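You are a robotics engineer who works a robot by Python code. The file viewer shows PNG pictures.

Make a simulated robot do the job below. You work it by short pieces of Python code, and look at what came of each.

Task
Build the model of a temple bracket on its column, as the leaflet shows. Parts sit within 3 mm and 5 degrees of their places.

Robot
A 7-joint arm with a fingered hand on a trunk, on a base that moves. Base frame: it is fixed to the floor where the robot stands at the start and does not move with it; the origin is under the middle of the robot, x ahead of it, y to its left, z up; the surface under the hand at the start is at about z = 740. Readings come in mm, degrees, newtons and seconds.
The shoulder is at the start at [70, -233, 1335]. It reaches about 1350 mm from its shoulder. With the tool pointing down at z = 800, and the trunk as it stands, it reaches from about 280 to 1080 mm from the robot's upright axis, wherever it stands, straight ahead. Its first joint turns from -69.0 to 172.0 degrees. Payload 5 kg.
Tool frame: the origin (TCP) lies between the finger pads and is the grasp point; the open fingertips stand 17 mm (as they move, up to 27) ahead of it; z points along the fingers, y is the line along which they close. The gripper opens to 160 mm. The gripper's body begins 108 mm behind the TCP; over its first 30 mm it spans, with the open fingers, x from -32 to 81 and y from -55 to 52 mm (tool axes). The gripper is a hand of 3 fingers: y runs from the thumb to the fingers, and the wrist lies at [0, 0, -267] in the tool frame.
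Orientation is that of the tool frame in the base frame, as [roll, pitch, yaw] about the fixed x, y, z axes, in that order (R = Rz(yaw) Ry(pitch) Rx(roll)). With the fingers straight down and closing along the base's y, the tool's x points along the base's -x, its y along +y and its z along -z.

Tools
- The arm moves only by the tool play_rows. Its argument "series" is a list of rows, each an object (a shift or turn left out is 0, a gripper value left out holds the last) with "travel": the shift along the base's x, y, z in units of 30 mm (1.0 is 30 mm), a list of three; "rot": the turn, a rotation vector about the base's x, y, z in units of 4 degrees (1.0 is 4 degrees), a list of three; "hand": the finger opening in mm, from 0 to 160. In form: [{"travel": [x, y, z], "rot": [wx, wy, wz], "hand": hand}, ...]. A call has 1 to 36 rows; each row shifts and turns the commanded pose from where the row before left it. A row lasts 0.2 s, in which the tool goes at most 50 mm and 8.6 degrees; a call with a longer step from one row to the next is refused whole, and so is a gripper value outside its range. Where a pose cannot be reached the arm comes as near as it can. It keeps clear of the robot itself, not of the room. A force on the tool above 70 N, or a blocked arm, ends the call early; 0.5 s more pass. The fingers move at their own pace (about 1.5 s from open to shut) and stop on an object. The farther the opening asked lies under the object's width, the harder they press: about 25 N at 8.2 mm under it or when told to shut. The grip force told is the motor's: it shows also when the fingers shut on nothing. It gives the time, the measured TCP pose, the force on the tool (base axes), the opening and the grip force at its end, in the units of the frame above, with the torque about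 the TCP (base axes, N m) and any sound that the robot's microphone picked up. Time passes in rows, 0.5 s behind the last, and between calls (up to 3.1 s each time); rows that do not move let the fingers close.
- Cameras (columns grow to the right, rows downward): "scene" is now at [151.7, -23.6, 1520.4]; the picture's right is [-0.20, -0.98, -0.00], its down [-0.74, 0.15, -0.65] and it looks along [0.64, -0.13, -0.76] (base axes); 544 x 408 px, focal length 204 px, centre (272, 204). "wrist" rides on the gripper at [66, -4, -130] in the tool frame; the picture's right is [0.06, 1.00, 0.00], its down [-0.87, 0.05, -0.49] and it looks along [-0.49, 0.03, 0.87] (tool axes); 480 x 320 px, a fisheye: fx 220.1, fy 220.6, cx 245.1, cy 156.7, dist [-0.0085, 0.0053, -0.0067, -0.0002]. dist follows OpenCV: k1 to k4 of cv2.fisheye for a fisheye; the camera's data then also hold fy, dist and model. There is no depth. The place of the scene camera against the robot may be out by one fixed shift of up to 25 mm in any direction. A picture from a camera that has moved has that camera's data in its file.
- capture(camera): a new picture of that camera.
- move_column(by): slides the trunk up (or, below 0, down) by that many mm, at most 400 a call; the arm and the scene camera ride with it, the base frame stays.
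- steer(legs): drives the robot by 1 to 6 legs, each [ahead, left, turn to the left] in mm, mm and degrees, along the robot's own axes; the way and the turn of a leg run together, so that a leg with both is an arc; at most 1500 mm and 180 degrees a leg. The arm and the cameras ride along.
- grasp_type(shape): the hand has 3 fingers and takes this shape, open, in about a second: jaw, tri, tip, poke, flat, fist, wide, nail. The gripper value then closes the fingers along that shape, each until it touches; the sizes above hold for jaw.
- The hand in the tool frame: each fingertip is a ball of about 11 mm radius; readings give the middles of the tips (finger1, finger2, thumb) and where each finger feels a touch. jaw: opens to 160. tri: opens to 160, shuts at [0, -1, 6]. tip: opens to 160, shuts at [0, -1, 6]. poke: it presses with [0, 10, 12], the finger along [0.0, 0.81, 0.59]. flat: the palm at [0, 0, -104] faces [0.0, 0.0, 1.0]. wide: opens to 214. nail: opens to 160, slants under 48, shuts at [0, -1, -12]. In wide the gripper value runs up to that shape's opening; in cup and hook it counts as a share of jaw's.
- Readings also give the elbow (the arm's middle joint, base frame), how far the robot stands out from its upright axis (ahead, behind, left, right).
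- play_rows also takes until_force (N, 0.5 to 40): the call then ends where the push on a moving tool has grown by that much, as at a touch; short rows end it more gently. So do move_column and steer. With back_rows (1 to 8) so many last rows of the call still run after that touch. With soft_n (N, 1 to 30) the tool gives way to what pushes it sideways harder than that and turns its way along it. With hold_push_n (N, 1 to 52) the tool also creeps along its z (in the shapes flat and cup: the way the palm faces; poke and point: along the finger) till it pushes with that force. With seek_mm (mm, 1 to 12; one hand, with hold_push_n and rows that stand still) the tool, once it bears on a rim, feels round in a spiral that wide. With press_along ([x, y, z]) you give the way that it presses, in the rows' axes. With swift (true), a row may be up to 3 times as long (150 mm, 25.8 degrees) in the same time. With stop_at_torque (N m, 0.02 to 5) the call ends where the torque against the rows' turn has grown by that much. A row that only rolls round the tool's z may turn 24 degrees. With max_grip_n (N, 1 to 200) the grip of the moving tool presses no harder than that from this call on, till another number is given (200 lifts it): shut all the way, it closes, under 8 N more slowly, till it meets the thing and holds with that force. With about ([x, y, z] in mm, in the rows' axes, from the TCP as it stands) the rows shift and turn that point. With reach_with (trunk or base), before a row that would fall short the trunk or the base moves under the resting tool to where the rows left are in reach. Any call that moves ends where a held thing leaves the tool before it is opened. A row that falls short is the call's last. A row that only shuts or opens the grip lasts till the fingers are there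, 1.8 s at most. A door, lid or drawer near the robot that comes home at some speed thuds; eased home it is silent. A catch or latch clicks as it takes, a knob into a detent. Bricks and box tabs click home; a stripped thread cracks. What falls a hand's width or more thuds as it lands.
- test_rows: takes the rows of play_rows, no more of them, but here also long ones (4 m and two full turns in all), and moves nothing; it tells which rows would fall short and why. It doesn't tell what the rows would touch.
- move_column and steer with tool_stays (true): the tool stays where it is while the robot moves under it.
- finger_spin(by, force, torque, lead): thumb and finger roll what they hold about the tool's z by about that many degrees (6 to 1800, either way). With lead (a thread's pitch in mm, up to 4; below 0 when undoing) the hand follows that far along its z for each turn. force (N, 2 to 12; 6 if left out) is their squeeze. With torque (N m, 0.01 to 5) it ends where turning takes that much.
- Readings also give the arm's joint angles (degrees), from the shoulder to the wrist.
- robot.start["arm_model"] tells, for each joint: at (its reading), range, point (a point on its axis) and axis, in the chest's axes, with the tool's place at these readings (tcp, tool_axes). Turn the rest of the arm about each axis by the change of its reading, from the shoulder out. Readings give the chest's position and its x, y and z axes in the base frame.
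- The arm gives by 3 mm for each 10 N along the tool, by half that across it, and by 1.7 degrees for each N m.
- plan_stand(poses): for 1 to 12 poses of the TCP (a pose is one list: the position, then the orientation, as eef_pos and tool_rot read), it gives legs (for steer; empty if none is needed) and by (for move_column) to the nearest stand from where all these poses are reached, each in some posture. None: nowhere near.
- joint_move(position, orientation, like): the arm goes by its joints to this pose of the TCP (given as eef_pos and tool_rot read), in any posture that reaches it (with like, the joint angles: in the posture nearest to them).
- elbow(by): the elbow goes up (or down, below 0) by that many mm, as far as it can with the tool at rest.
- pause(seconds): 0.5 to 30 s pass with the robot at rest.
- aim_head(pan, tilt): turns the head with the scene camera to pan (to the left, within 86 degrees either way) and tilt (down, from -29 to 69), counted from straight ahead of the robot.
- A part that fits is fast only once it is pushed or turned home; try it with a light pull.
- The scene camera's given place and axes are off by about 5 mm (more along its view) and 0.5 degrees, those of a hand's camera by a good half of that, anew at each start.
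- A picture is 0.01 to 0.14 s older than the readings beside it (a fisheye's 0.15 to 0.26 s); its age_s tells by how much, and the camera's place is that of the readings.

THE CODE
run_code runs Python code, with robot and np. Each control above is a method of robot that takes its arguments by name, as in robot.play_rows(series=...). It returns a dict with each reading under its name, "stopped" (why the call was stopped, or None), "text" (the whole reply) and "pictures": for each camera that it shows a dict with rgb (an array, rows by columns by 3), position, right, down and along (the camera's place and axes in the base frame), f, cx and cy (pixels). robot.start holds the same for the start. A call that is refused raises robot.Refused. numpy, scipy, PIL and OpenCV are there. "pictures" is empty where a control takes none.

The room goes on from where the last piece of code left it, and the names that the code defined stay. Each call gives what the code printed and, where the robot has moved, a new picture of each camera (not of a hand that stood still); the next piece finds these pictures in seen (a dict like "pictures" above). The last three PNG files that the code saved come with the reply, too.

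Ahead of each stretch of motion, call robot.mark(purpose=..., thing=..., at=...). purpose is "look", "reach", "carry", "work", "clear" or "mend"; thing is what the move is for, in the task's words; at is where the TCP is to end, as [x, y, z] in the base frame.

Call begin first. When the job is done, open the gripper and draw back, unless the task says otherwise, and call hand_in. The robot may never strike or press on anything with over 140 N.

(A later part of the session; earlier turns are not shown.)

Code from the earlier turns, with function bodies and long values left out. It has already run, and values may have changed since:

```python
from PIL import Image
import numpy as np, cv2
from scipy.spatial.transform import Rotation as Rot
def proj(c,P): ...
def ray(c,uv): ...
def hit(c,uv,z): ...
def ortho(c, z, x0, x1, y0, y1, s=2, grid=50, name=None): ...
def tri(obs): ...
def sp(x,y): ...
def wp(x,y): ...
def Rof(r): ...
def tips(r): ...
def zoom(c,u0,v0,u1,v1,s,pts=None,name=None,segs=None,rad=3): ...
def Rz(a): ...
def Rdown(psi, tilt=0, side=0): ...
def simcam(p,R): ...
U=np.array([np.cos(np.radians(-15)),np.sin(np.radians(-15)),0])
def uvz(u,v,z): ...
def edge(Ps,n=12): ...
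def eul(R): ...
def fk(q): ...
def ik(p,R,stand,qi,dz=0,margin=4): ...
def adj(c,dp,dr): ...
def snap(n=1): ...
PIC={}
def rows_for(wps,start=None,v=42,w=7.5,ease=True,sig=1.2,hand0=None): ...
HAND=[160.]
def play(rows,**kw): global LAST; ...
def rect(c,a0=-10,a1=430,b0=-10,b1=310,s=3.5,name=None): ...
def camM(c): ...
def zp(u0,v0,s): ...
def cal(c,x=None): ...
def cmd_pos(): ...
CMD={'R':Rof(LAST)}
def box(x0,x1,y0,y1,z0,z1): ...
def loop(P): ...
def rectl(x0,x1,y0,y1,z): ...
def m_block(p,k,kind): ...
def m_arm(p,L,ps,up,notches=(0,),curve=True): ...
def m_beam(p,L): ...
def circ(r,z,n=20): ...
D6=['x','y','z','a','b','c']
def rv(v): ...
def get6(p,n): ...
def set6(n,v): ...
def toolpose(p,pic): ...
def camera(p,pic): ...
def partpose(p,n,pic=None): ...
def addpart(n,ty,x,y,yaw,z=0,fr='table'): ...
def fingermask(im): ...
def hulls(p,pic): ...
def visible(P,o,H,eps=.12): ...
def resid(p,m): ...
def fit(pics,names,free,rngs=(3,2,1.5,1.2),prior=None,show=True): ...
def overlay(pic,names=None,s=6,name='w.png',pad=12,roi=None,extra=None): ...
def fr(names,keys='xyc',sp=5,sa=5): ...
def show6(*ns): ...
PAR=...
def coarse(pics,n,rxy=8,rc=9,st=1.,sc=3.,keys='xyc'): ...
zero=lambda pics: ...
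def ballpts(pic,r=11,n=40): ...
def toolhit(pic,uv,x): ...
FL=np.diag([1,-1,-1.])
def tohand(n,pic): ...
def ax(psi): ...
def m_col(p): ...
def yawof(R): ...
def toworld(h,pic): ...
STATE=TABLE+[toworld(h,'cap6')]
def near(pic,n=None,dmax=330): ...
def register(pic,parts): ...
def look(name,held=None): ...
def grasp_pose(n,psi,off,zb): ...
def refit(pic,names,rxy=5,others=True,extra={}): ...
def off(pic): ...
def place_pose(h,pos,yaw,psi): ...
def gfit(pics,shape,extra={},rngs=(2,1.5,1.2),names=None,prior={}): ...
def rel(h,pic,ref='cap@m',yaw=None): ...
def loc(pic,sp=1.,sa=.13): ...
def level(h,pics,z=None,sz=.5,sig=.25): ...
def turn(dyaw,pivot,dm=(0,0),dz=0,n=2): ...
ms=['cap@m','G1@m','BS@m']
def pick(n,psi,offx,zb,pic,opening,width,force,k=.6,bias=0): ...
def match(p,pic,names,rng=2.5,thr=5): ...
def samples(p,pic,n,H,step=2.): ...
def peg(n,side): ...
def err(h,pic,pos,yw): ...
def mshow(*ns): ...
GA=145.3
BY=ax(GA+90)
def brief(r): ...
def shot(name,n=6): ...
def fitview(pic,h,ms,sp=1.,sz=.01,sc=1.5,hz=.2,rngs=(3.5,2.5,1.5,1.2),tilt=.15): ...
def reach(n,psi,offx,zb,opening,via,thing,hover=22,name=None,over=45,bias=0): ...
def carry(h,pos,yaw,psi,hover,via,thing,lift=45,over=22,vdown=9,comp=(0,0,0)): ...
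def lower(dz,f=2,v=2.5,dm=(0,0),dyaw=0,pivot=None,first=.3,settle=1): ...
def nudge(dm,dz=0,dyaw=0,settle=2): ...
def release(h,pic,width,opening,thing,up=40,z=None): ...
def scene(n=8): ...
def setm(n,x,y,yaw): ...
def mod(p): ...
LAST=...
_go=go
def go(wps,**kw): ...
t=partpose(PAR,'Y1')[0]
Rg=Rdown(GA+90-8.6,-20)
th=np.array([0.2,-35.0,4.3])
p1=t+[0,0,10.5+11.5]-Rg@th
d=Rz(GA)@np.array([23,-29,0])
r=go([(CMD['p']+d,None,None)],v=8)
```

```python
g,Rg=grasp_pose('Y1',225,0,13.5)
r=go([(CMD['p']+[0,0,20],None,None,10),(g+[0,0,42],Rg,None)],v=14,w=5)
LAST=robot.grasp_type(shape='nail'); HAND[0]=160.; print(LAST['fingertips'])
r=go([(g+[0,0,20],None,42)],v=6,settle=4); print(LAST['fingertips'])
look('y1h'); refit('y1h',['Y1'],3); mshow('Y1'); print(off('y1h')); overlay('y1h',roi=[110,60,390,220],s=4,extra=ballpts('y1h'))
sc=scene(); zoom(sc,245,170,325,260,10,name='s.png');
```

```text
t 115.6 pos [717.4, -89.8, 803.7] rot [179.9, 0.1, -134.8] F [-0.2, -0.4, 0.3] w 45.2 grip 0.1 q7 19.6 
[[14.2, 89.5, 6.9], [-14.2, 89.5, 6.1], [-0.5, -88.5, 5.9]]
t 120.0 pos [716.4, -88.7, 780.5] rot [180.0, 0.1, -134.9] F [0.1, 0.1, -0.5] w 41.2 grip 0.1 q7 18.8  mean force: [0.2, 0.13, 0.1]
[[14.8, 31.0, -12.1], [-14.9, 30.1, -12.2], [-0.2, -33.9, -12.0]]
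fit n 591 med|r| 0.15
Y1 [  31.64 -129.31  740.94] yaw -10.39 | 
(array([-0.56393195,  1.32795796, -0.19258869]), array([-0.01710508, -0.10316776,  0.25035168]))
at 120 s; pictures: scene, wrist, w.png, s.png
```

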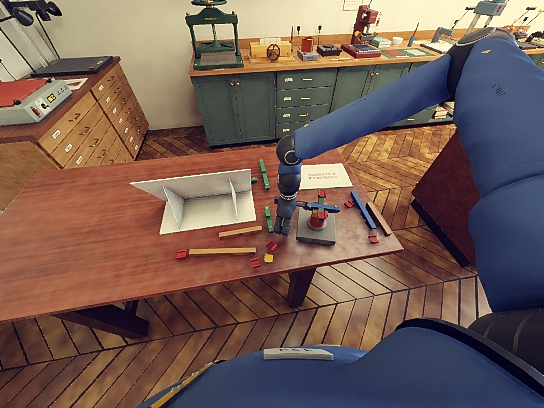

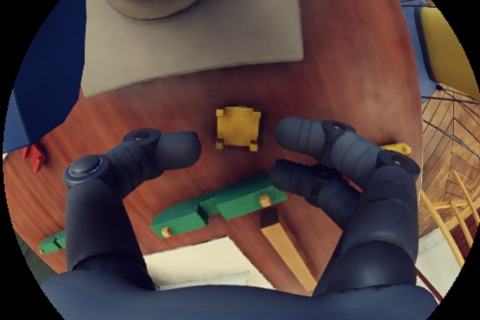

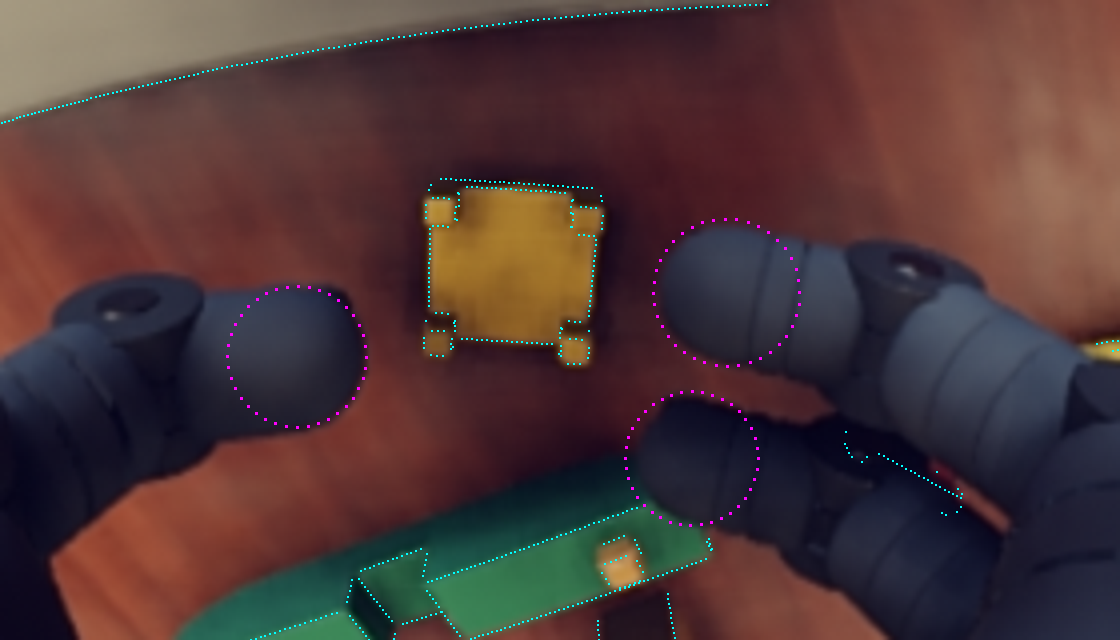

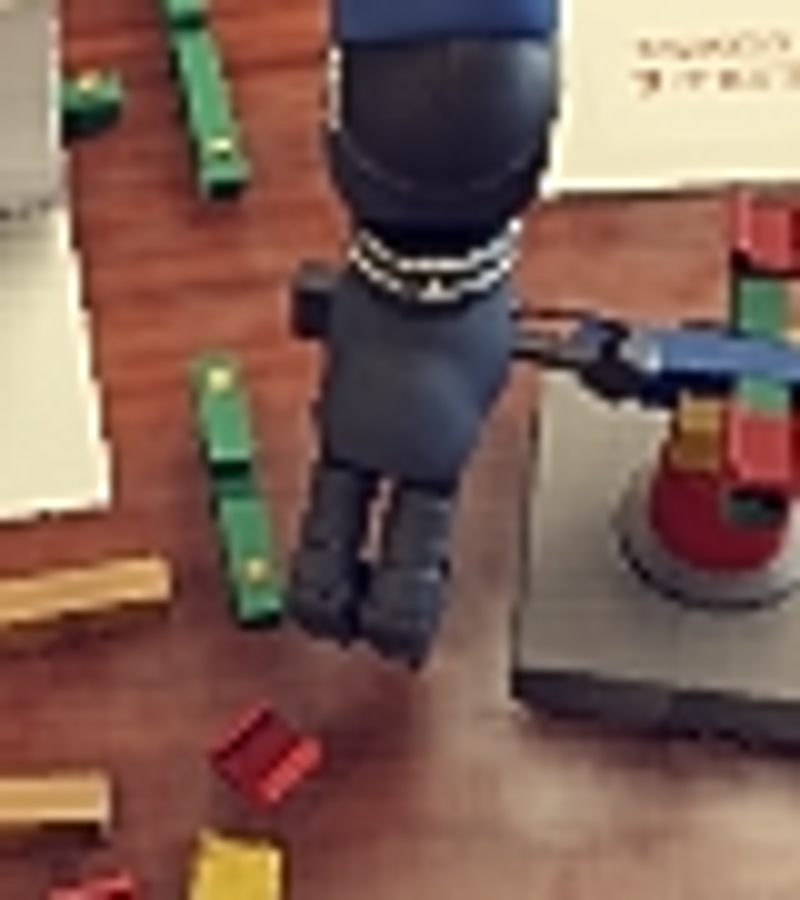

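```python
g,Rg=grasp_pose('Y1',225,0,13.5); g=g+0.7*Rg[:,1]-0.7*off('y1h')[0]
r=go([(np.r_[g[:2],760],Rg,None),(np.r_[g[:2],746],None,None)],v=12)
r=go([(np.r_[g[:2],735],None,None,2)],ease=False,until_force=2.5); print(LAST['fingertips'])
```

```text
t 121.7 pos [716.4, -89.2, 745.6] rot [180.0, 0.1, -134.9] F [-0.6, 0.9, 0.4] w 41.0 grip 0.1 q7 16.7 
t 123.5 pos [716.4, -89.0, 739.5] rot [180.0, 0.1, -134.9] F [0.1, 0.3, -0.3] w 41.2 grip 0.2 q7 16.3 stopped in row 6: the force on the tool changed by as much a
   cmd now [718.2 -89.2 739.3]
[[15.4, 32.8, -10.9], [-14.9, 32.2, -10.6], [0.1, -33.6, -13.0]]
at 123 s; pictures: scene, wrist
```

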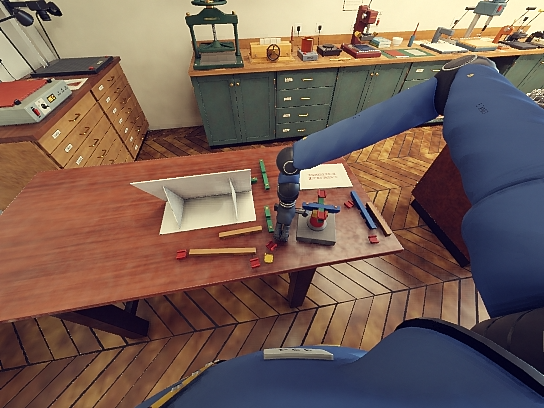

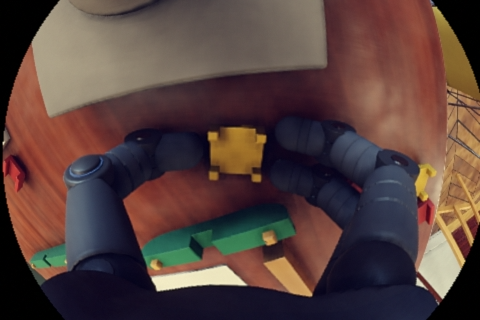

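```python
look('y1i'); refit('y1i',['Y1'],2); hh=tohand('Y1','y1i'); show6(hh); print(off('y1i')[0])
dx=get6(PAR,hh)[0]
if abs(dx)>0.8: r=go([(CMD['p']+dx*CMD['R'][:,0],None,None)],ease=False,settle=1)
r=play([{'hand':20},{'travel':[0,0,0]}],max_grip_n=6,hold_push_n=2); print(LAST['fingertips'])
CMD['p']=cmd_pos(); print(CMD['p'])
look('y1j'); refit('y1j',['Y1'],2); h=tohand('Y1','y1j'); show6(h); STATE.remove('Y1')
r=go([(CMD['p']+[0,0,8],None,None)],v=4,ease=False,settle=3); print(LAST['fingertips'])
look('y1k',h); a=get6(PAR,h); fit(['y1k'],[h],fr([h],D6,2,5)); show6(h)
Image.fromarray(np.hstack([np.array(zoom(PIC[k],180,100,300,200,6)) for k in ('y1j','y1k')])).save('w.png')
```

```text
fit n 541 med|r| 0.20
Y1@h [   0.1     1.1     1.88   -0.07   -0.05 -179.49]
[-1.01386366  0.93858228 -0.24069668]
t 125.2 pos [717.4, -89.3, 738.4] rot [180.0, 0.1, -134.9] F [0.1, -0.2, 1.1] w 28.3 grip 5.9 q7 16.2  mean force: [0.14, 0.11, 1.94] touch: [[15.0, 16.0, -11.4], [-15.2, 16.0, -10.0], [-0.1, -16.5, -12.9]]
[[14.8, 24.2, -12.2], [-14.6, 23.9, -12.0], [-0.4, -26.6, -13.4]]
[717.81212406 -88.98957287 737.46666667]
fit n 494 med|r| 0.20
Y1@h [  0.37   0.8    3.07  -0.02  -0.12 179.07]
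t 126.3 pos [718.6, -88.0, 745.7] rot [180.0, 0.0, -134.8] F [0.3, 0.2, 0.2] w 28.1 grip 6.0 q7 16.6  mean force: [0.25, 0.21, -0.29] touch: [[14.9, 15.5, -12.4], [-15.7, 15.8, -12.6], [0.5, -17.4, -13.4]]
[[14.8, 24.2, -12.2], [-14.6, 23.9, -12.0], [-0.4, -26.6, -13.4]]
fit n 112 med|r| 0.24
Y1@h [ -0.11   0.59   2.12  -0.71   0.61 179.04]
at 126 s; pictures: scene, wrist, w.png
```

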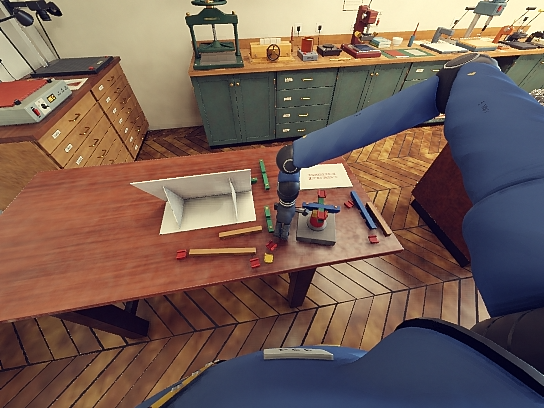

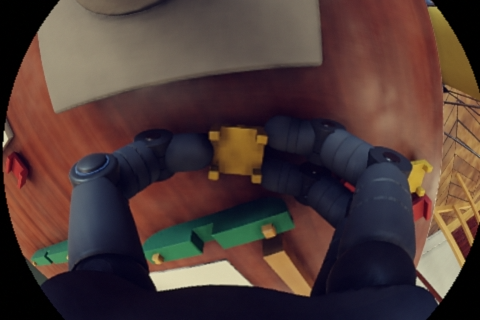

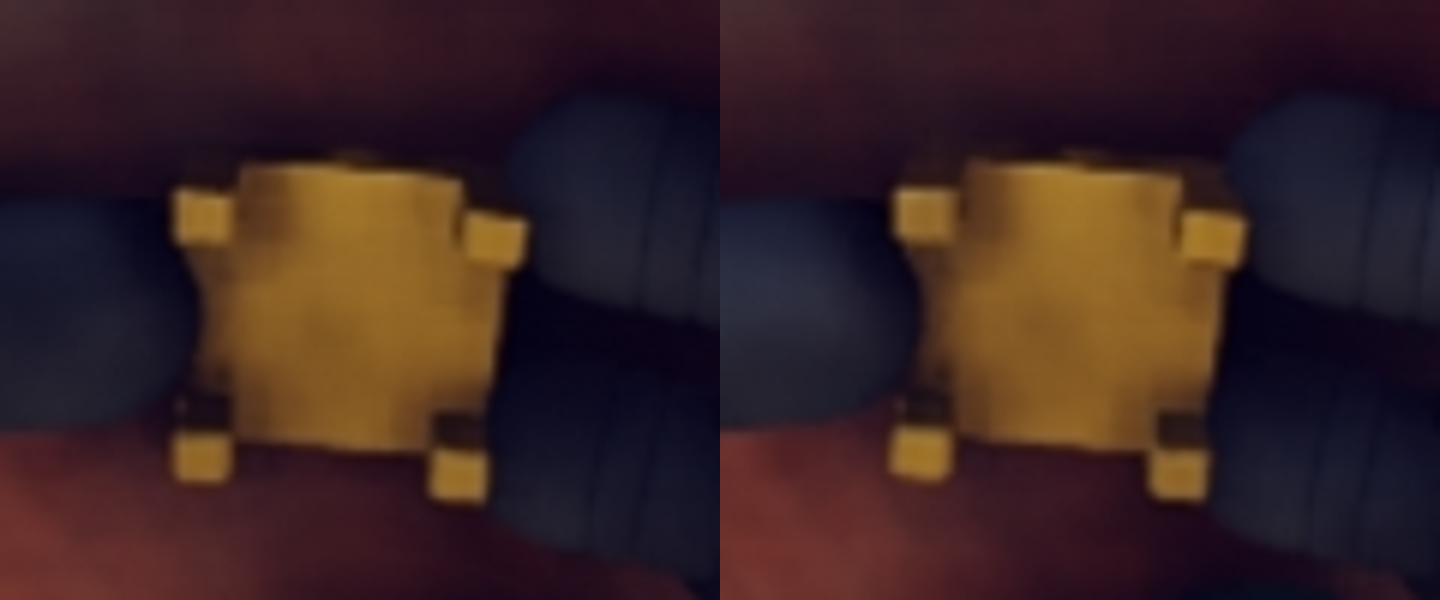

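```python
LAST=robot.pause(seconds=2.0); brief(LAST)
look('y1l',h)
A=cv2.cvtColor(PIC['y1k']['rgb'],cv2.COLOR_RGB2GRAY).astype(np.float32); Bq=cv2.cvtColor(PIC['y1l']['rgb'],cv2.COLOR_RGB2GRAY).astype(np.float32)
def shift(A,B,u,v,r=7):
    W=np.eye(2,3,dtype=np.float32); cv2.findTransformECC(A[v-r:v+r,u-r:u+r],B[v-r:v+r,u-r:u+r],W,cv2.MOTION_TRANSLATION,(3,50,1e-5),None,1); return W[:,2].round(2)
print([shift(A,Bq,u,v).tolist() for u,v in [(214,135),(262,139),(214,175),(256,179)]])
```

```text
t 128.3 pos [718.5, -87.9, 745.7] rot [-180.0, 0.1, -134.8] F [-0.4, -0.4, -0.6] w 28.1 grip 5.7 q7 16.6  mean force: [-0.01, -0.01, -0.17] touch: [[15.3, 15.4, -11.7], [-14.5, 14.8, -12.0], [0.3, -16.9, -12.8]]
[[-0.019999999552965164, -0.0], [0.03999999910593033, 0.009999999776482582], [0.0, -0.029999999329447746], [-0.0, 0.009999999776482582]]
at 128 s; pictures: scene, wrist
```

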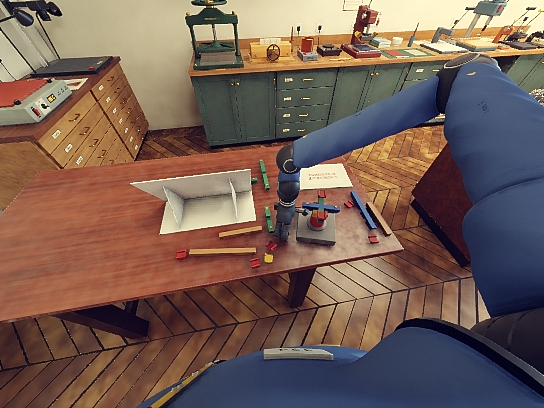

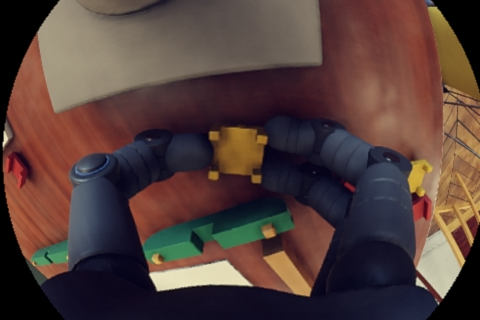

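```python
set6(h,[0.15,0.65,2.6,0,0,179.05])
pos,yw=peg('BS@m',-BY); pos[2]=889.3
pp,Rp=place_pose(h,pos,GA,235)
robot.mark(purpose="carry",thing="small yellow block",at=pp.round().tolist())
r=go([(CMD['p']+[0,0,30],None,None,16),(np.r_[CMD['p'][:2],895],None,None,30),(np.r_[(CMD['p'][:2]*.6+pp[:2]*.4),918],Rp,None,24),(pp+[0,0,26],None,None,20),(pp+[0,0,9.5],None,None,7)],settle=1)
if r and not r['stopped']:
    look('y1m',h); fitview('y1m',h,ms); show6(h); mshow(*ms); e,dy=err(h,'y1m',*peg('BS@m',-BY)); overlay('y1m',roi=[110,0,380,200],s=4)
```

```text
t 131.7 pos [701.7, -168.1, 896.6] rot [-179.9, -0.3, -123.6] F [-0.1, -0.7, 1.0] w 28.1 grip 5.5 q7 2.4  touch: [[15.1, 16.0, -12.2], [-13.9, 14.4, -12.1], [-0.3, -17.1, -12.9]]
Y1@h [  0.44   0.86   2.63   0.01   0.05 178.98]
cap@m [  0.09  -1.03 839.93] yaw -0.6 | G1@m [ -0.86  -0.84 864.29] yaw -0.43 | BS@m [ -0.09  -0.24 864.36] yaw -0.34 | R4@m [-54.97  -0.62 889.2 ] yaw 1.76 | R6@m [ 54.1   -0.85 889.2 ] yaw 0.38 | 
to go (model axes) [  0.08   0.77 -10.5 ] yaw -0.23 tilt [ 0.02 -0.45] off [ 1.  -1.   0.5]
at 132 s; pictures: scene, wrist, w.png
```

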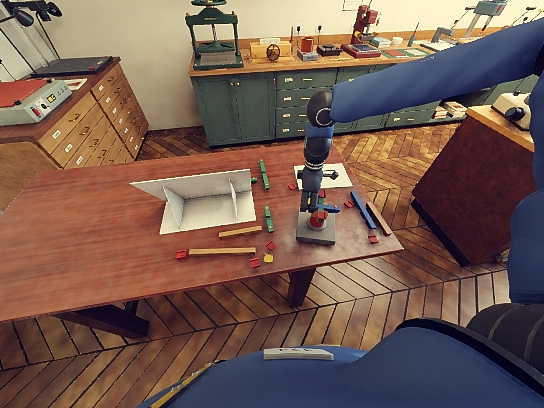

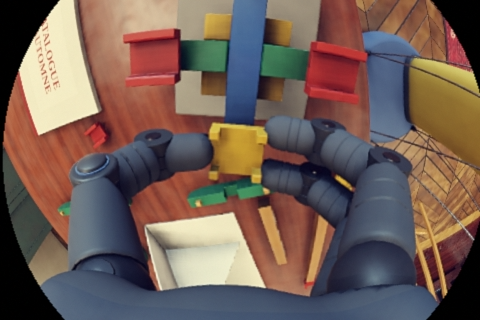

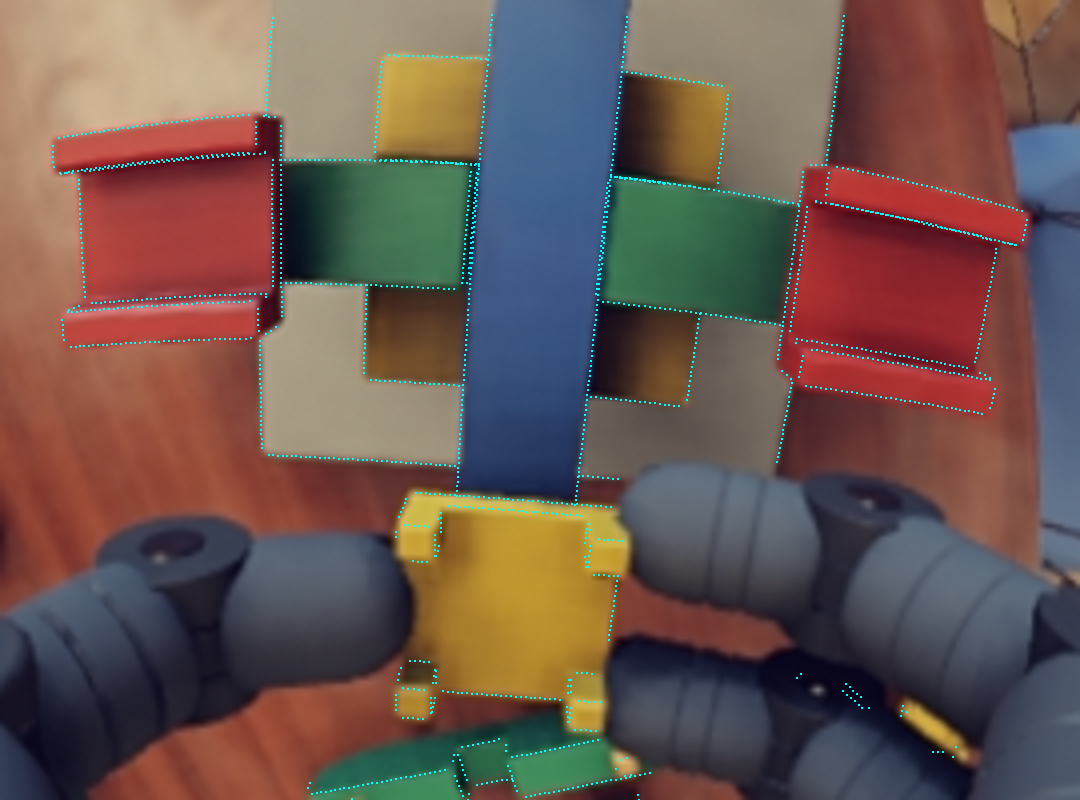

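```python
def tie():
    # lengthwise places of the crossed arms follow from their notches
    g=mod(partpose(PAR,'G1@m')[0]); b=mod(partpose(PAR,'BS@m')[0])
    p=get6(PAR,'COL')[:3]+Rz(GA)@np.array([b[0],g[1],0])
    for n in('G1@m','BS@m'): PAR[n+'.x'],PAR[n+'.y']=p[:2]
tie(); e,dy=err(h,'y1m',*peg('BS@m',-BY))
r=lower(10.8,1.8,2,dm=e[:2])
look('y1n',h); fitview('y1n',h,ms); tie(); show6(h); mshow(*ms); e,dy=err(h,'y1n',*peg('BS@m',-BY))
```

```text
to go (model axes) [  0.08   0.16 -10.5 ] yaw -0.23 tilt [ 0.02 -0.45] off [ 1.  -1.   0.5]
t 133.8 pos [701.8, -168.2, 887.8] rot [-179.9, -0.3, -123.6] F [-0.1, -0.2, 1.4] w 28.0 grip 5.5 q7 2.2 stopped in row 8: the force on the tool changed by as much a touch: [[14.9, 15.7, -11.9], [-15.1, 14.4, -11.8], [-0.4, -15.3, -14.3]]
   cmd now [ 702.2 -168.   887.3]
Y1@h [  0.26   0.43   2.69   0.01   0.02 179.05]
cap@m [  0.16  -0.8  839.93] yaw -0.34 | G1@m [ -0.01  -0.85 864.29] yaw -0.12 | BS@m [ -0.01  -0.85 864.36] yaw 0.05 | R4@m [-55.07  -0.88 889.2 ] yaw 2.35 | R6@m [ 54.14  -0.6  889.2 ] yaw 0.48 | 
to go (model axes) [-0.25  1.06 -0.92] yaw 0.08 tilt [-0.03 -0.43] off [ 0.7 -0.8 -0.2]
at 134 s; pictures: scene, wrist
```

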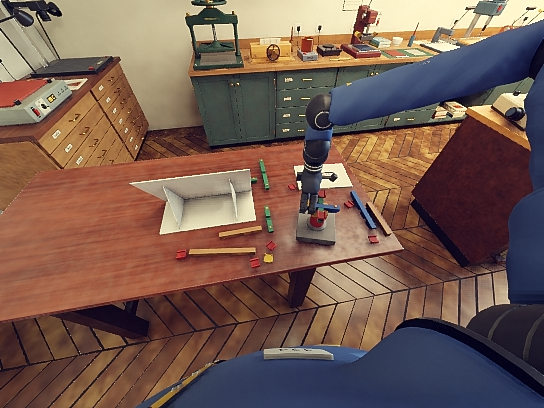

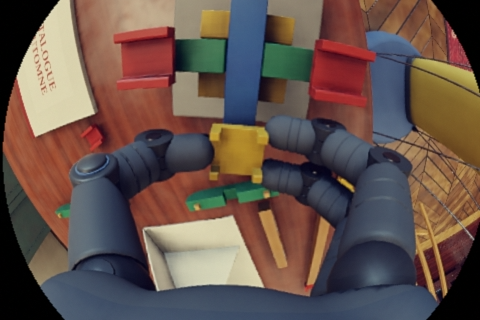

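```python
r=nudge((-0.2,0.9),0.4,settle=1)
look('y1o',h); fitview('y1o',h,ms); tie()
n=release(h,'y1o',32,42,"small yellow block",z=889.2)
look('y1p'); fitview('y1p',None,ms); tie(); mshow(*ms)
for n in ['Y2','R1','R2','WL']: show6(n)
```

```text
t 134.5 pos [701.0, -169.9, 890.8] rot [-179.9, -0.3, -123.6] F [0.6, 0.4, 1.0] w 28.0 grip 5.9 q7 2.1  touch: [[15.2, 15.9, -11.7], [-14.8, 14.6, -11.6], [-1.0, -15.5, -13.5]]
t 136.3 pos [701.0, -169.8, 890.6] rot [-179.9, -0.3, -123.6] F [-0.5, 0.0, -0.2] w 38.5 grip 0.1 q7 2.1  mean force: [0.03, -0.07, 0.21]
cap@m [  0.16  -0.68 839.93] yaw -0.56 | G1@m [  0.08  -0.63 864.29] yaw -0.31 | BS@m [  0.08  -0.63 864.36] yaw -0.19 | R4@m [-54.82  -0.41 889.2 ] yaw 2.1 | R6@m [ 54.21  -0.55 889.2 ] yaw 0.29 | Y1@m [ -0.02 -55.34 889.2 ] yaw -0.68 | 
Y2 [623.22  34.59   0.     0.     0.   -31.29]
R1 [627.1   90.     0.     0.     0.    80.76]
R2 [668.82   1.61   0.     0.     0.   -69.45]
WL [725.58 187.12   0.     0.     0.    66.2 ]
at 136 s; pictures: scene, wrist
```

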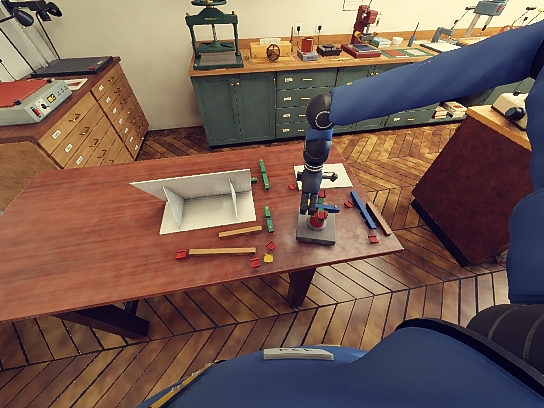

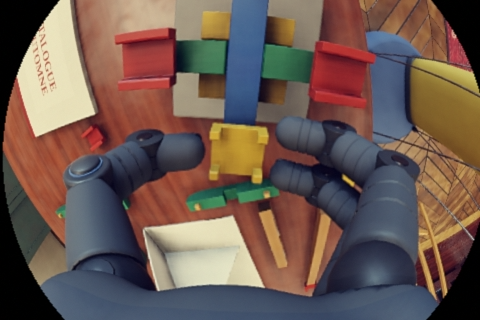

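```python
t=partpose(PAR,'Y2')[0]; Rg=Rdown(238.7); th=np.array([0,-33.3,-12.5])
p1=t+[0,0,10.5+10]-Rg@th
robot.mark(purpose="reach",thing="small yellow block",at=p1.round().tolist())
r=go([(CMD['p']+[0,0,34],None,42,16),((670,-70,915),Rg,None),(p1+[0,0,65],None,None),(p1+[0,0,32],None,None,26),(p1+[0,0,18],None,None,10)],settle=1)
look('y2a'); refit('y2a',['Y2','R1','R2'],4); show6('Y2','R1','R2'); print(off('y2a'),LAST['fingertips']); overlay('y2a',roi=[40,0,390,260],s=3)
```

```text
t 139.9 pos [595.2, 51.7, 767.8] rot [180.0, -0.4, -120.9] F [0.2, 0.1, 0.2] w 38.6 grip 0.1 q7 29.4 
fit n 536 med|r| 0.16
Y2 [623.19  34.67   0.     0.     0.   -30.95]
R1 [627.28  90.07   0.     0.     0.    79.95]
R2 [668.95   1.23   0.     0.     0.   -68.75]
(array([-0.4170156 , -0.00696296,  0.37966987]), array([-0.36096154,  0.14423346,  0.21637269])) [[14.9, 31.9, -10.2], [-15.4, 31.2, -10.5], [-0.7, -32.4, -12.9]]
at 140 s; pictures: scene, wrist, w.png
```

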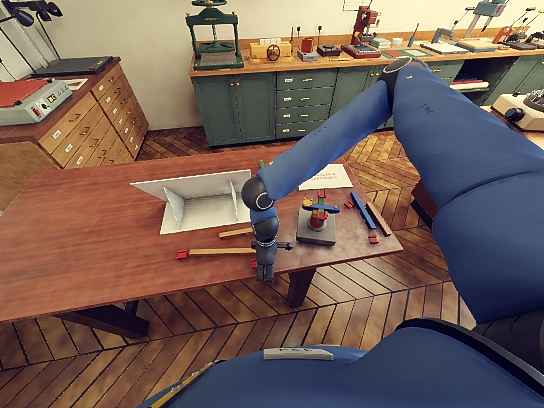

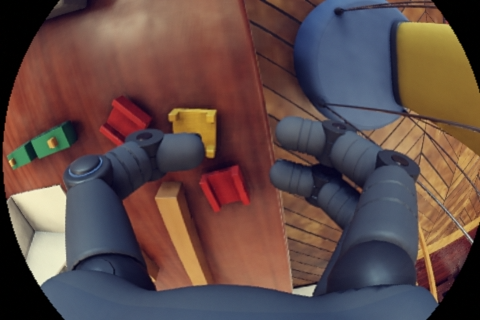

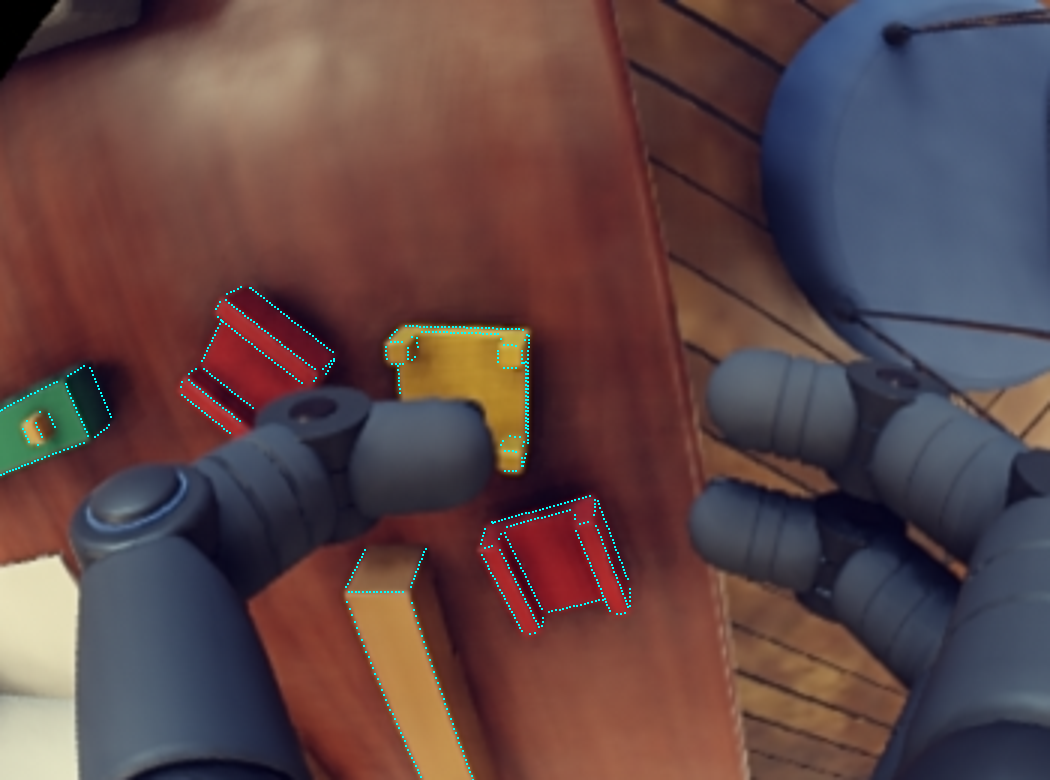

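```python
cm=camera(PAR,'y2a'); print([round(float(hit(cm,zp(40,0,3)(*uv),741)@U)) for uv in [(622,40),(690,400),(745,760)]])
r=go([(CMD['p']+[0.3,0.4,-11],None,None,11)],ease=False)
r=go([(CMD['p']+[0,0,-12],None,None,2.4)],ease=False,until_force=2.2)
print(LAST['fingertips'])
if r['stopped'] and CMD['p'][2]<753:
    d=53*ax(259)
    robot.mark(purpose="work",thing="small yellow block",at=(CMD['p']+d).round().tolist())
    r=go([(CMD['p']+d+[0,0,-.4],None,None)],v=9)
    look('y2b'); PAR['Y2.x']+=d[0]*.9; PAR['Y2.y']+=d[1]*.9; coarse(['y2b'],'Y2',8,12); refit('y2b',['Y2'],2); show6('Y2'); overlay('y2b',roi=[40,0,390,260],s=3)
```

```text
[537, 538, 539]
t 140.8 pos [595.2, 52.1, 756.2] rot [-179.9, -0.4, -120.9] F [0.1, -0.5, 0.3] w 38.6 grip 0.2 q7 28.7 
t 142.3 pos [594.1, 52.0, 750.1] rot [-179.9, -0.4, -120.9] F [-0.5, 0.2, 1.4] w 41.1 grip 0.2 q7 28.5 stopped in row 5: the force on the tool changed by as much a touch: [-, -, [-1.1, -31.6, -0.5]]
   cmd now [594.4  52.3 749.6]
[[14.9, 31.9, -10.2], [-15.4, 31.2, -10.5], [0.5, -33.3, -12.8]]
t 144.3 pos [584.0, 0.1, 748.9] rot [-179.7, -0.4, -120.9] F [-0.1, 0.4, 3.0] w 41.1 grip 0.1 q7 22.7  touch: [-, -, [-0.5, -31.9, -3.2]]
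fit n 428 med|r| 0.18
Y2 [612.68 -14.57   0.     0.     0.   -33.62]
at 144 s; pictures: scene, wrist, w.png
```

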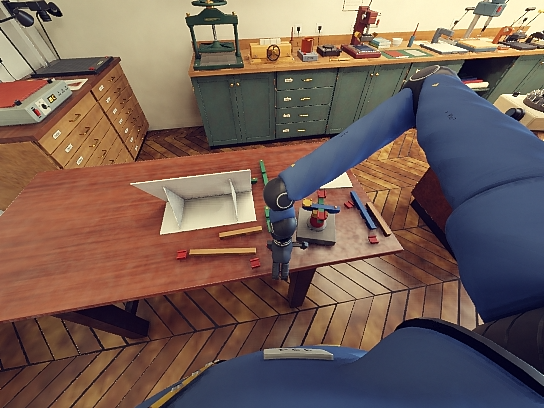

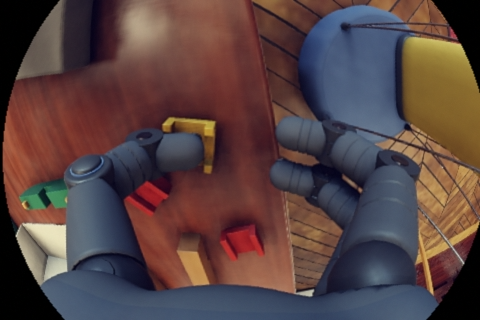

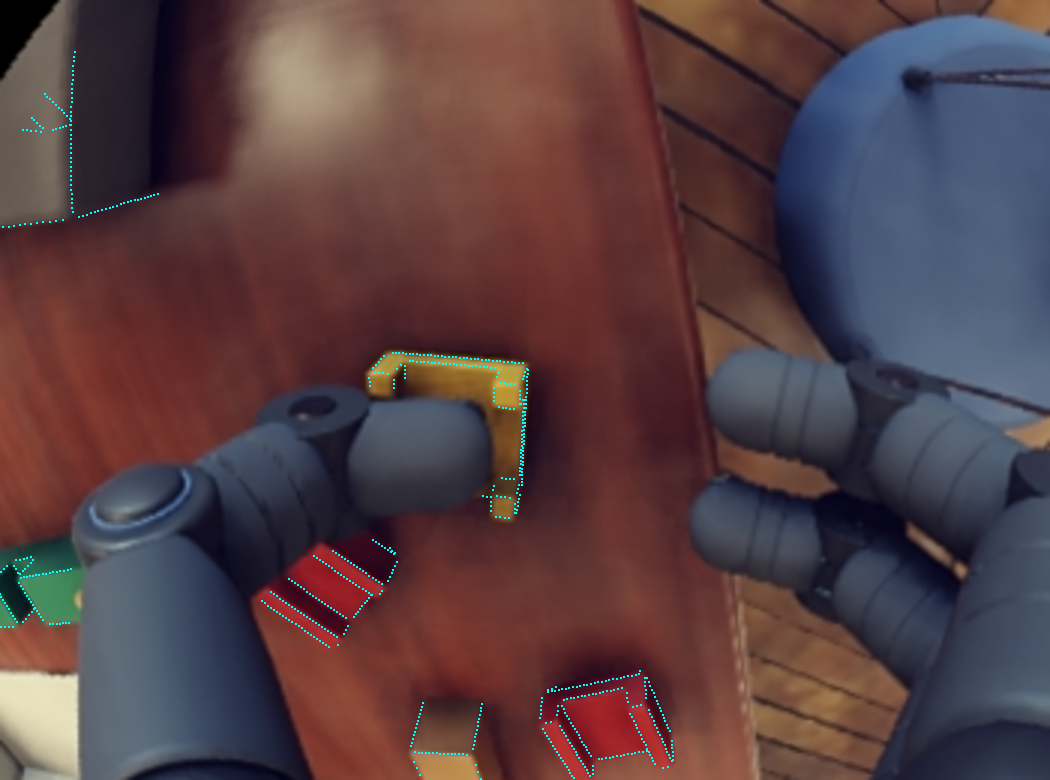

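```python
g,Rg=grasp_pose('Y2',236,0,13.5); g=g+0.7*Rg[:,1]
robot.mark(purpose="reach",thing="small yellow block",at=[round(g[0]),round(g[1]),739])
r=go([(CMD['p']+[0,0,17],None,None,9),(np.r_[g[:2],768],Rg,None,12),(np.r_[g[:2],750],None,None,9)],settle=1)
look('y2c'); refit('y2c',['Y2'],2); hh=tohand('Y2','y2c'); show6(hh); d=get6(PAR,hh)
dd=CMD['R']@FL@np.array([d[0],d[1]-1.0,0]); print(dd)
r=go([(CMD['p']+dd+[0,0,-5],None,None,6),(np.r_[(CMD['p']+dd)[:2],735],None,None,2.5)],ease=False,until_force=2.5)
if r['stopped'] and CMD['p'][2]<742:
    r=play([{'hand':20},{'travel':[0,0,0]}],max_grip_n=6,hold_push_n=2); print(LAST['fingertips'])
    CMD['p']=cmd_pos(); look('y2d'); refit('y2d',['Y2'],2); h=tohand('Y2','y2d'); show6(h); STATE.remove('Y2'); overlay('y2d',roi=[180,100,300,200],s=5)
```

```text
t 146.8 pos [611.1, -14.4, 749.9] rot [179.8, -0.3, -123.7] F [-0.9, 0.7, -0.4] w 41.0 grip 0.0 q7 20.3 
fit n 505 med|r| 0.21
Y2@h [ 0.63  2.91 -8.88  0.17  0.11 88.55]
[ 1.23872343 -1.58006226  0.        ]
t 148.4 pos [611.9, -15.6, 739.3] rot [179.9, -0.2, -123.6] F [0.5, 0.4, 0.3] w 41.4 grip 0.1 q7 19.1 stopped in row 5: the force on the tool changed by as much a touch: [-, -, [-0.2, -33.1, -1.5]]
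   cmd now [613.2 -16.  738.9]
t 150.3 pos [613.7, -14.9, 739.0] rot [179.8, -0.2, -123.6] F [-1.1, 0.6, 3.5] w 30.5 grip 5.7 q7 19.0  mean force: [0.21, 0.68, 2.4] touch: [[14.5, 17.0, -9.8], [-16.8, 16.8, -9.5], [-0.5, -17.3, -12.0]]
[[15.1, 25.4, -11.7], [-14.4, 24.5, -12.0], [-0.7, -26.2, -14.4]]
fit n 528 med|r| 0.23
Y2@h [-0.46 -0.02  3.53  0.25  0.15 90.2 ]
at 150 s; pictures: scene, wrist, w.png
```

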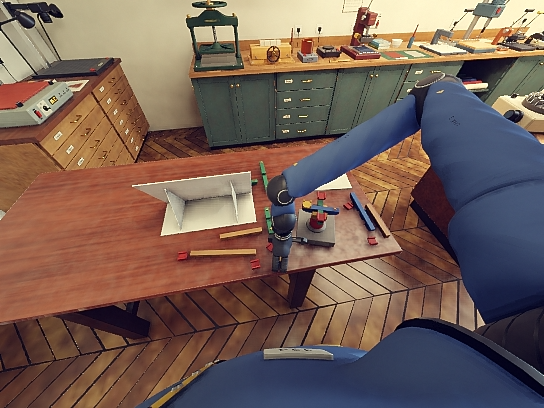

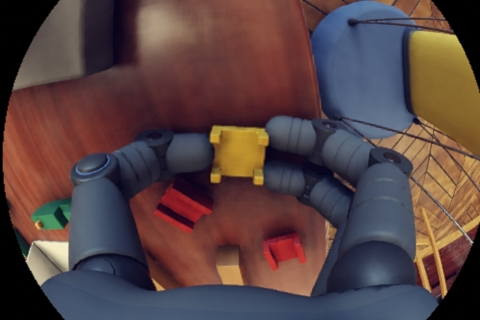

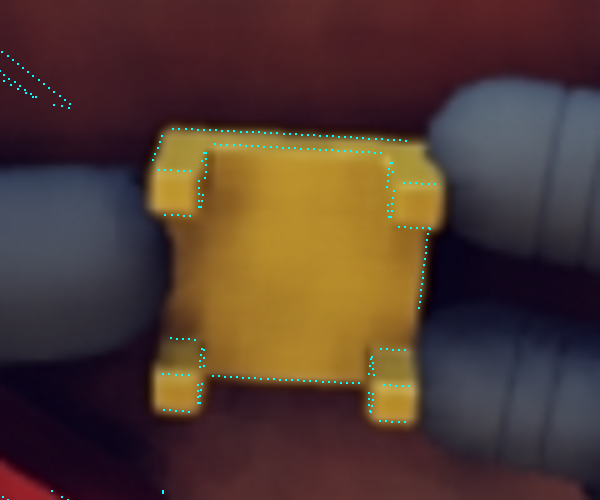

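```python
PAR[h+'.z']=3.0
pos,yw=peg('BS@m',BY); pos[2]=889.3
pp,Rp=place_pose(h,pos,GA,235)
robot.mark(purpose="carry",thing="small yellow block",at=pp.round().tolist())
r=go([(CMD['p']+[0,0,30],None,None,12),((615,-60,890),Rp,None,34),((620,-120,935),None,None,32),(pp+[0,15,46],None,None,32),(pp+[0,0,28],None,None,16),(pp+[0,0,9.5],None,None,7)],settle=1)
if r and not r['stopped']:
    look('y2e',h); fitview('y2e',h,ms); show6(h); mshow(*ms); e,dy=err(h,'y2e',*peg('BS@m',BY)); overlay('y2e',roi=[110,60,380,290],s=4)
```

```text
t 154.4 pos [640.2, -258.4, 896.7] rot [180.0, -0.4, -125.0] F [-0.2, 0.5, 0.5] w 30.4 grip 6.2 q7 -6.1  touch: [[15.0, 15.8, -12.5], [-14.8, 16.0, -11.4], [0.0, -16.1, -14.1]]
Y2@h [-0.67  0.01  3.04  0.    0.02 90.21]
cap@m [ -0.31  -0.85 839.93] yaw -0.95 | G1@m [  0.42  -0.48 864.29] yaw 0.16 | BS@m [ -0.06  -1.46 864.36] yaw -0.25 | R4@m [-55.02  -1.   889.2 ] yaw 1.49 | R6@m [ 54.03  -1.71 889.2 ] yaw 0.56 | Y1@m [ -0.08 -56.32 889.2 ] yaw -0.56 | 
to go (model axes) [ -0.7    0.03 -10.88] yaw -0.05 tilt [ 0.11 -0.42] off [ 0.8 -0.7  0.9]
at 154 s; pictures: scene, wrist, w.png
```

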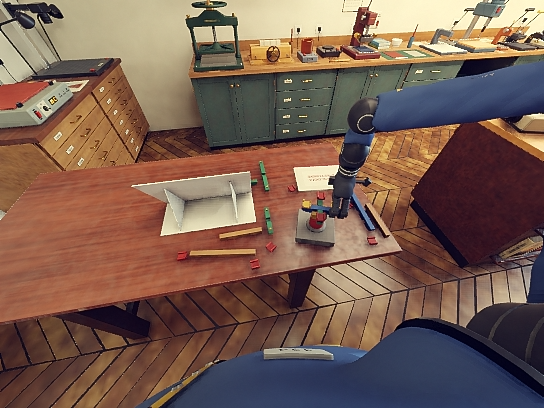

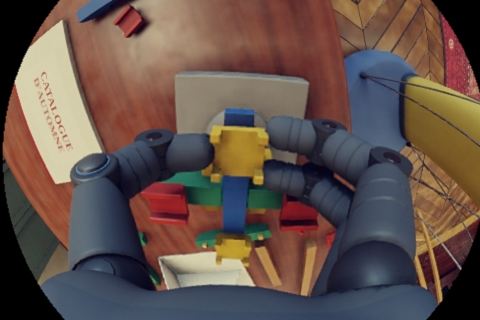

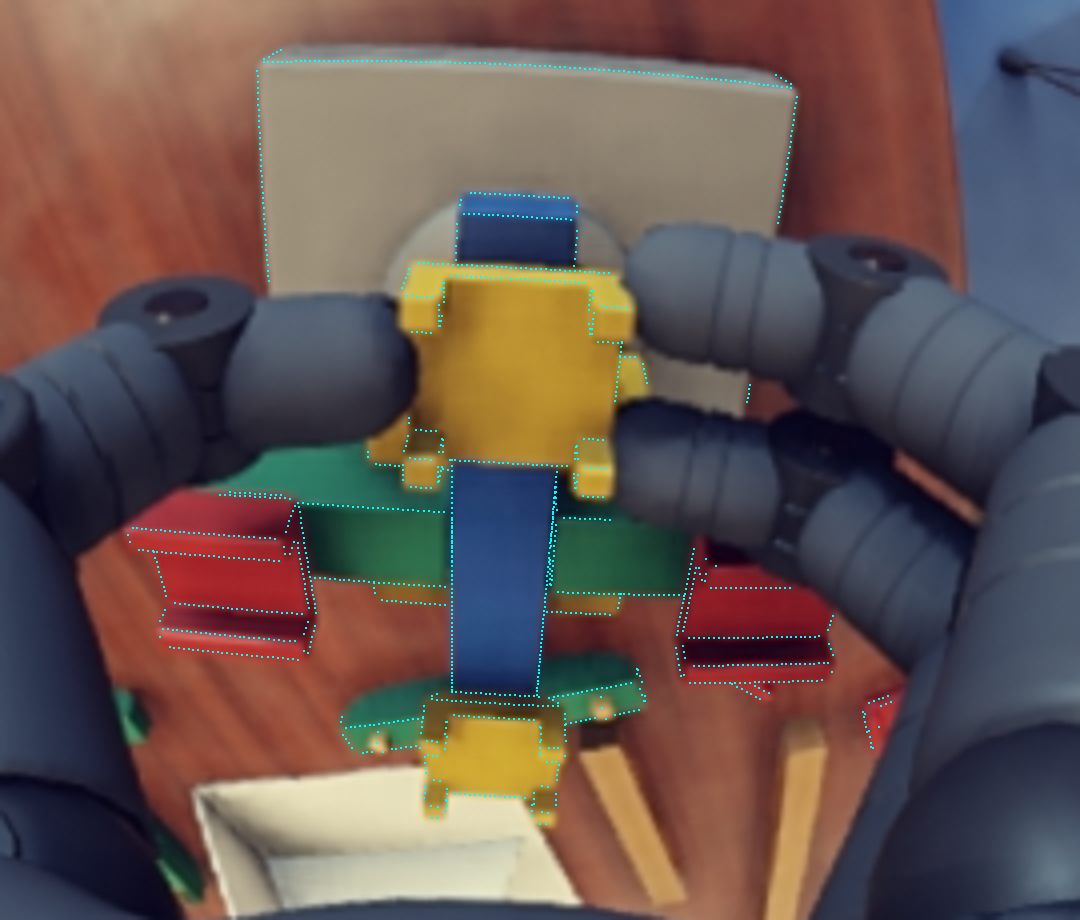

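```python
r=lower(11,1.8,2,dm=(-0.6,0.3))
look('y2f',h); fitview('y2f',h,ms); show6(h); mshow(*ms); e,dy=err(h,'y2f',*peg('BS@m',BY))
```

```text
t 156.4 pos [640.4, -259.2, 888.7] rot [-180.0, -0.3, -125.0] F [0.3, -0.1, -0.4] w 30.4 grip 5.8 q7 -6.2 stopped in row 8: the force on the tool changed by as much a touch: [[15.8, 16.1, -11.9], [-14.8, 15.4, -12.0], [-0.2, -16.5, -14.3]]
   cmd now [ 640.  -258.2  887.6]
Y2@h [-0.57 -0.03  3.11  0.    0.02 90.32]
cap@m [  0.    -1.   839.93] yaw -0.84 | G1@m [  0.57  -1.18 864.29] yaw -0.21 | BS@m [  0.02  -2.3  864.36] yaw -0.75 | R4@m [-55.04  -1.48 889.2 ] yaw 0.92 | R6@m [ 54.27  -2.62 889.2 ] yaw -0.01 | Y1@m [ -0.4  -57.16 889.2 ] yaw -1.06 | 
to go (model axes) [-0.21 -1.01 -2.17] yaw -0.73 tilt [ 0.17 -0.45] off [ 1.3 -0.8  0.3]
at 156 s; pictures: scene, wrist
```

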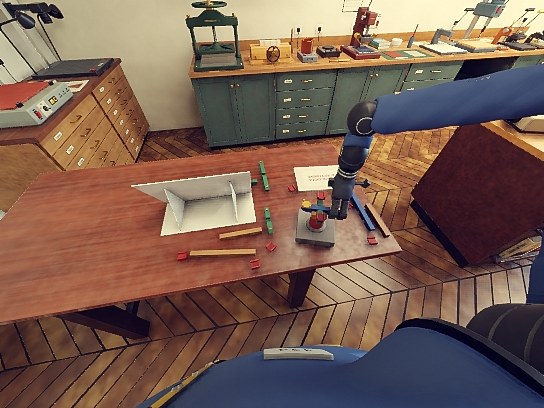

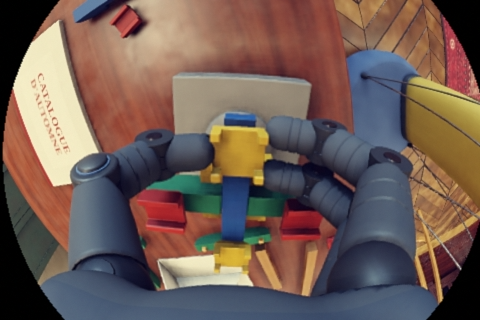

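```python
r=lower(2.2,1.8,0.8,dm=(-0.1,0.0),first=.2,settle=2)
look('y2g',h); fitview('y2g',h,ms); show6(h); mshow(*ms); e,dy=err(h,'y2g',*peg('BS@m',BY))
```

```text
t 157.8 pos [640.0, -259.0, 887.3] rot [179.9, -0.4, -125.0] F [0.6, 0.6, -0.7] w 30.4 grip 6.1 q7 -6.3 stopped in row 4: the force on the tool changed by as much a touch: [[14.6, 16.9, -12.1], [-14.5, 16.3, -11.8], [-0.3, -15.6, -14.4]]
   cmd now [ 640.2 -258.2  886.9]
Y2@h [-0.62 -0.02  3.19 -0.    0.02 90.1 ]
cap@m [ -0.18  -0.98 839.93] yaw -1.48 | G1@m [  0.69  -1.39 864.29] yaw -0.39 | BS@m [ -0.09  -2.29 864.36] yaw -0.6 | R4@m [-54.99  -1.58 889.2 ] yaw 0.59 | R6@m [ 54.26  -3.02 889.2 ] yaw 0.03 | Y1@m [ -0.18 -58.07 889.2 ] yaw -1.4 | 
to go (model axes) [ 0.05 -0.98 -1.17] yaw -0.29 tilt [ 0.1  -0.53] off [ 1.  -0.7 -0. ]
at 158 s; pictures: scene, wrist
```

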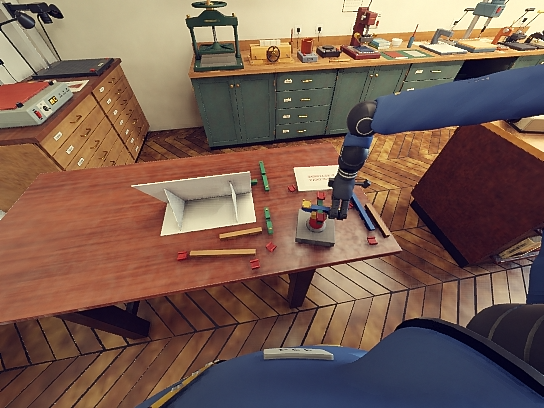

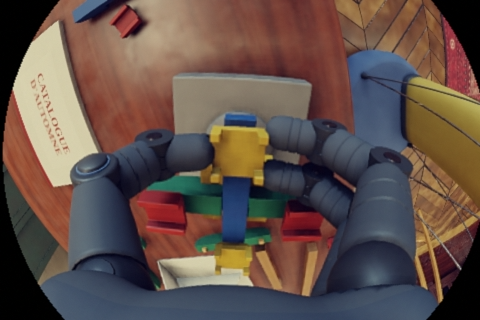

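```python
r=nudge((-0.2,0.8),1.2,settle=1)
look('y2h',h); fitview('y2h',h,ms)
n=release(h,'y2h',32,42,"small yellow block",z=889.9)
for n in ['R4@m','R6@m','Y1@m']: PAR[n+'.z']=889.9
cen=np.r_[get6(PAR,'COL')[:2],0]
r=go([(CMD['p']+[0,0,36],None,None,14),(cen-52*BY+[0,0,945],None,None,30)],settle=2)
look('m2'); fitview('m2',None,ms,sz=1); mshow(*ms); overlay('m2',roi=[110,0,380,170],s=4);
```

```text
t 158.2 pos [640.1, -259.8, 887.7] rot [180.0, -0.3, -125.1] F [0.3, 0.2, -0.5] w 30.4 grip 6.2 q7 -6.4  touch: [[15.3, 15.4, -11.9], [-15.1, 15.5, -12.2], [0.4, -16.2, -14.3]]
t 159.8 pos [640.1, -259.9, 887.6] rot [180.0, -0.3, -125.1] F [0.0, 0.1, -0.2] w 40.5 grip 0.0 q7 -6.4  mean force: [-0.05, 0.28, 0.22]
t 162.4 pos [699.4, -171.0, 947.3] rot [180.0, -0.4, -125.0] F [0.2, 0.5, 0.1] w 40.5 grip 0.2 q7 4.2  mean force: [0.01, 0.03, 0.27]
cap@m [  0.26  -1.31 839.54] yaw -0.59 | G1@m [  1.05  -1.65 863.78] yaw -0.58 | BS@m [  0.12  -2.33 864.06] yaw -0.33 | R4@m [-54.53  -1.13 889.4 ] yaw 1.74 | R6@m [ 53.9   -1.65 890.51] yaw 0.16 | Y1@m [  0.19 -56.68 889.58] yaw -0.99 | Y2@m [  0.22  53.05 890.06] yaw -0.21 |
at 162 s; pictures: scene, wrist, w.png
```

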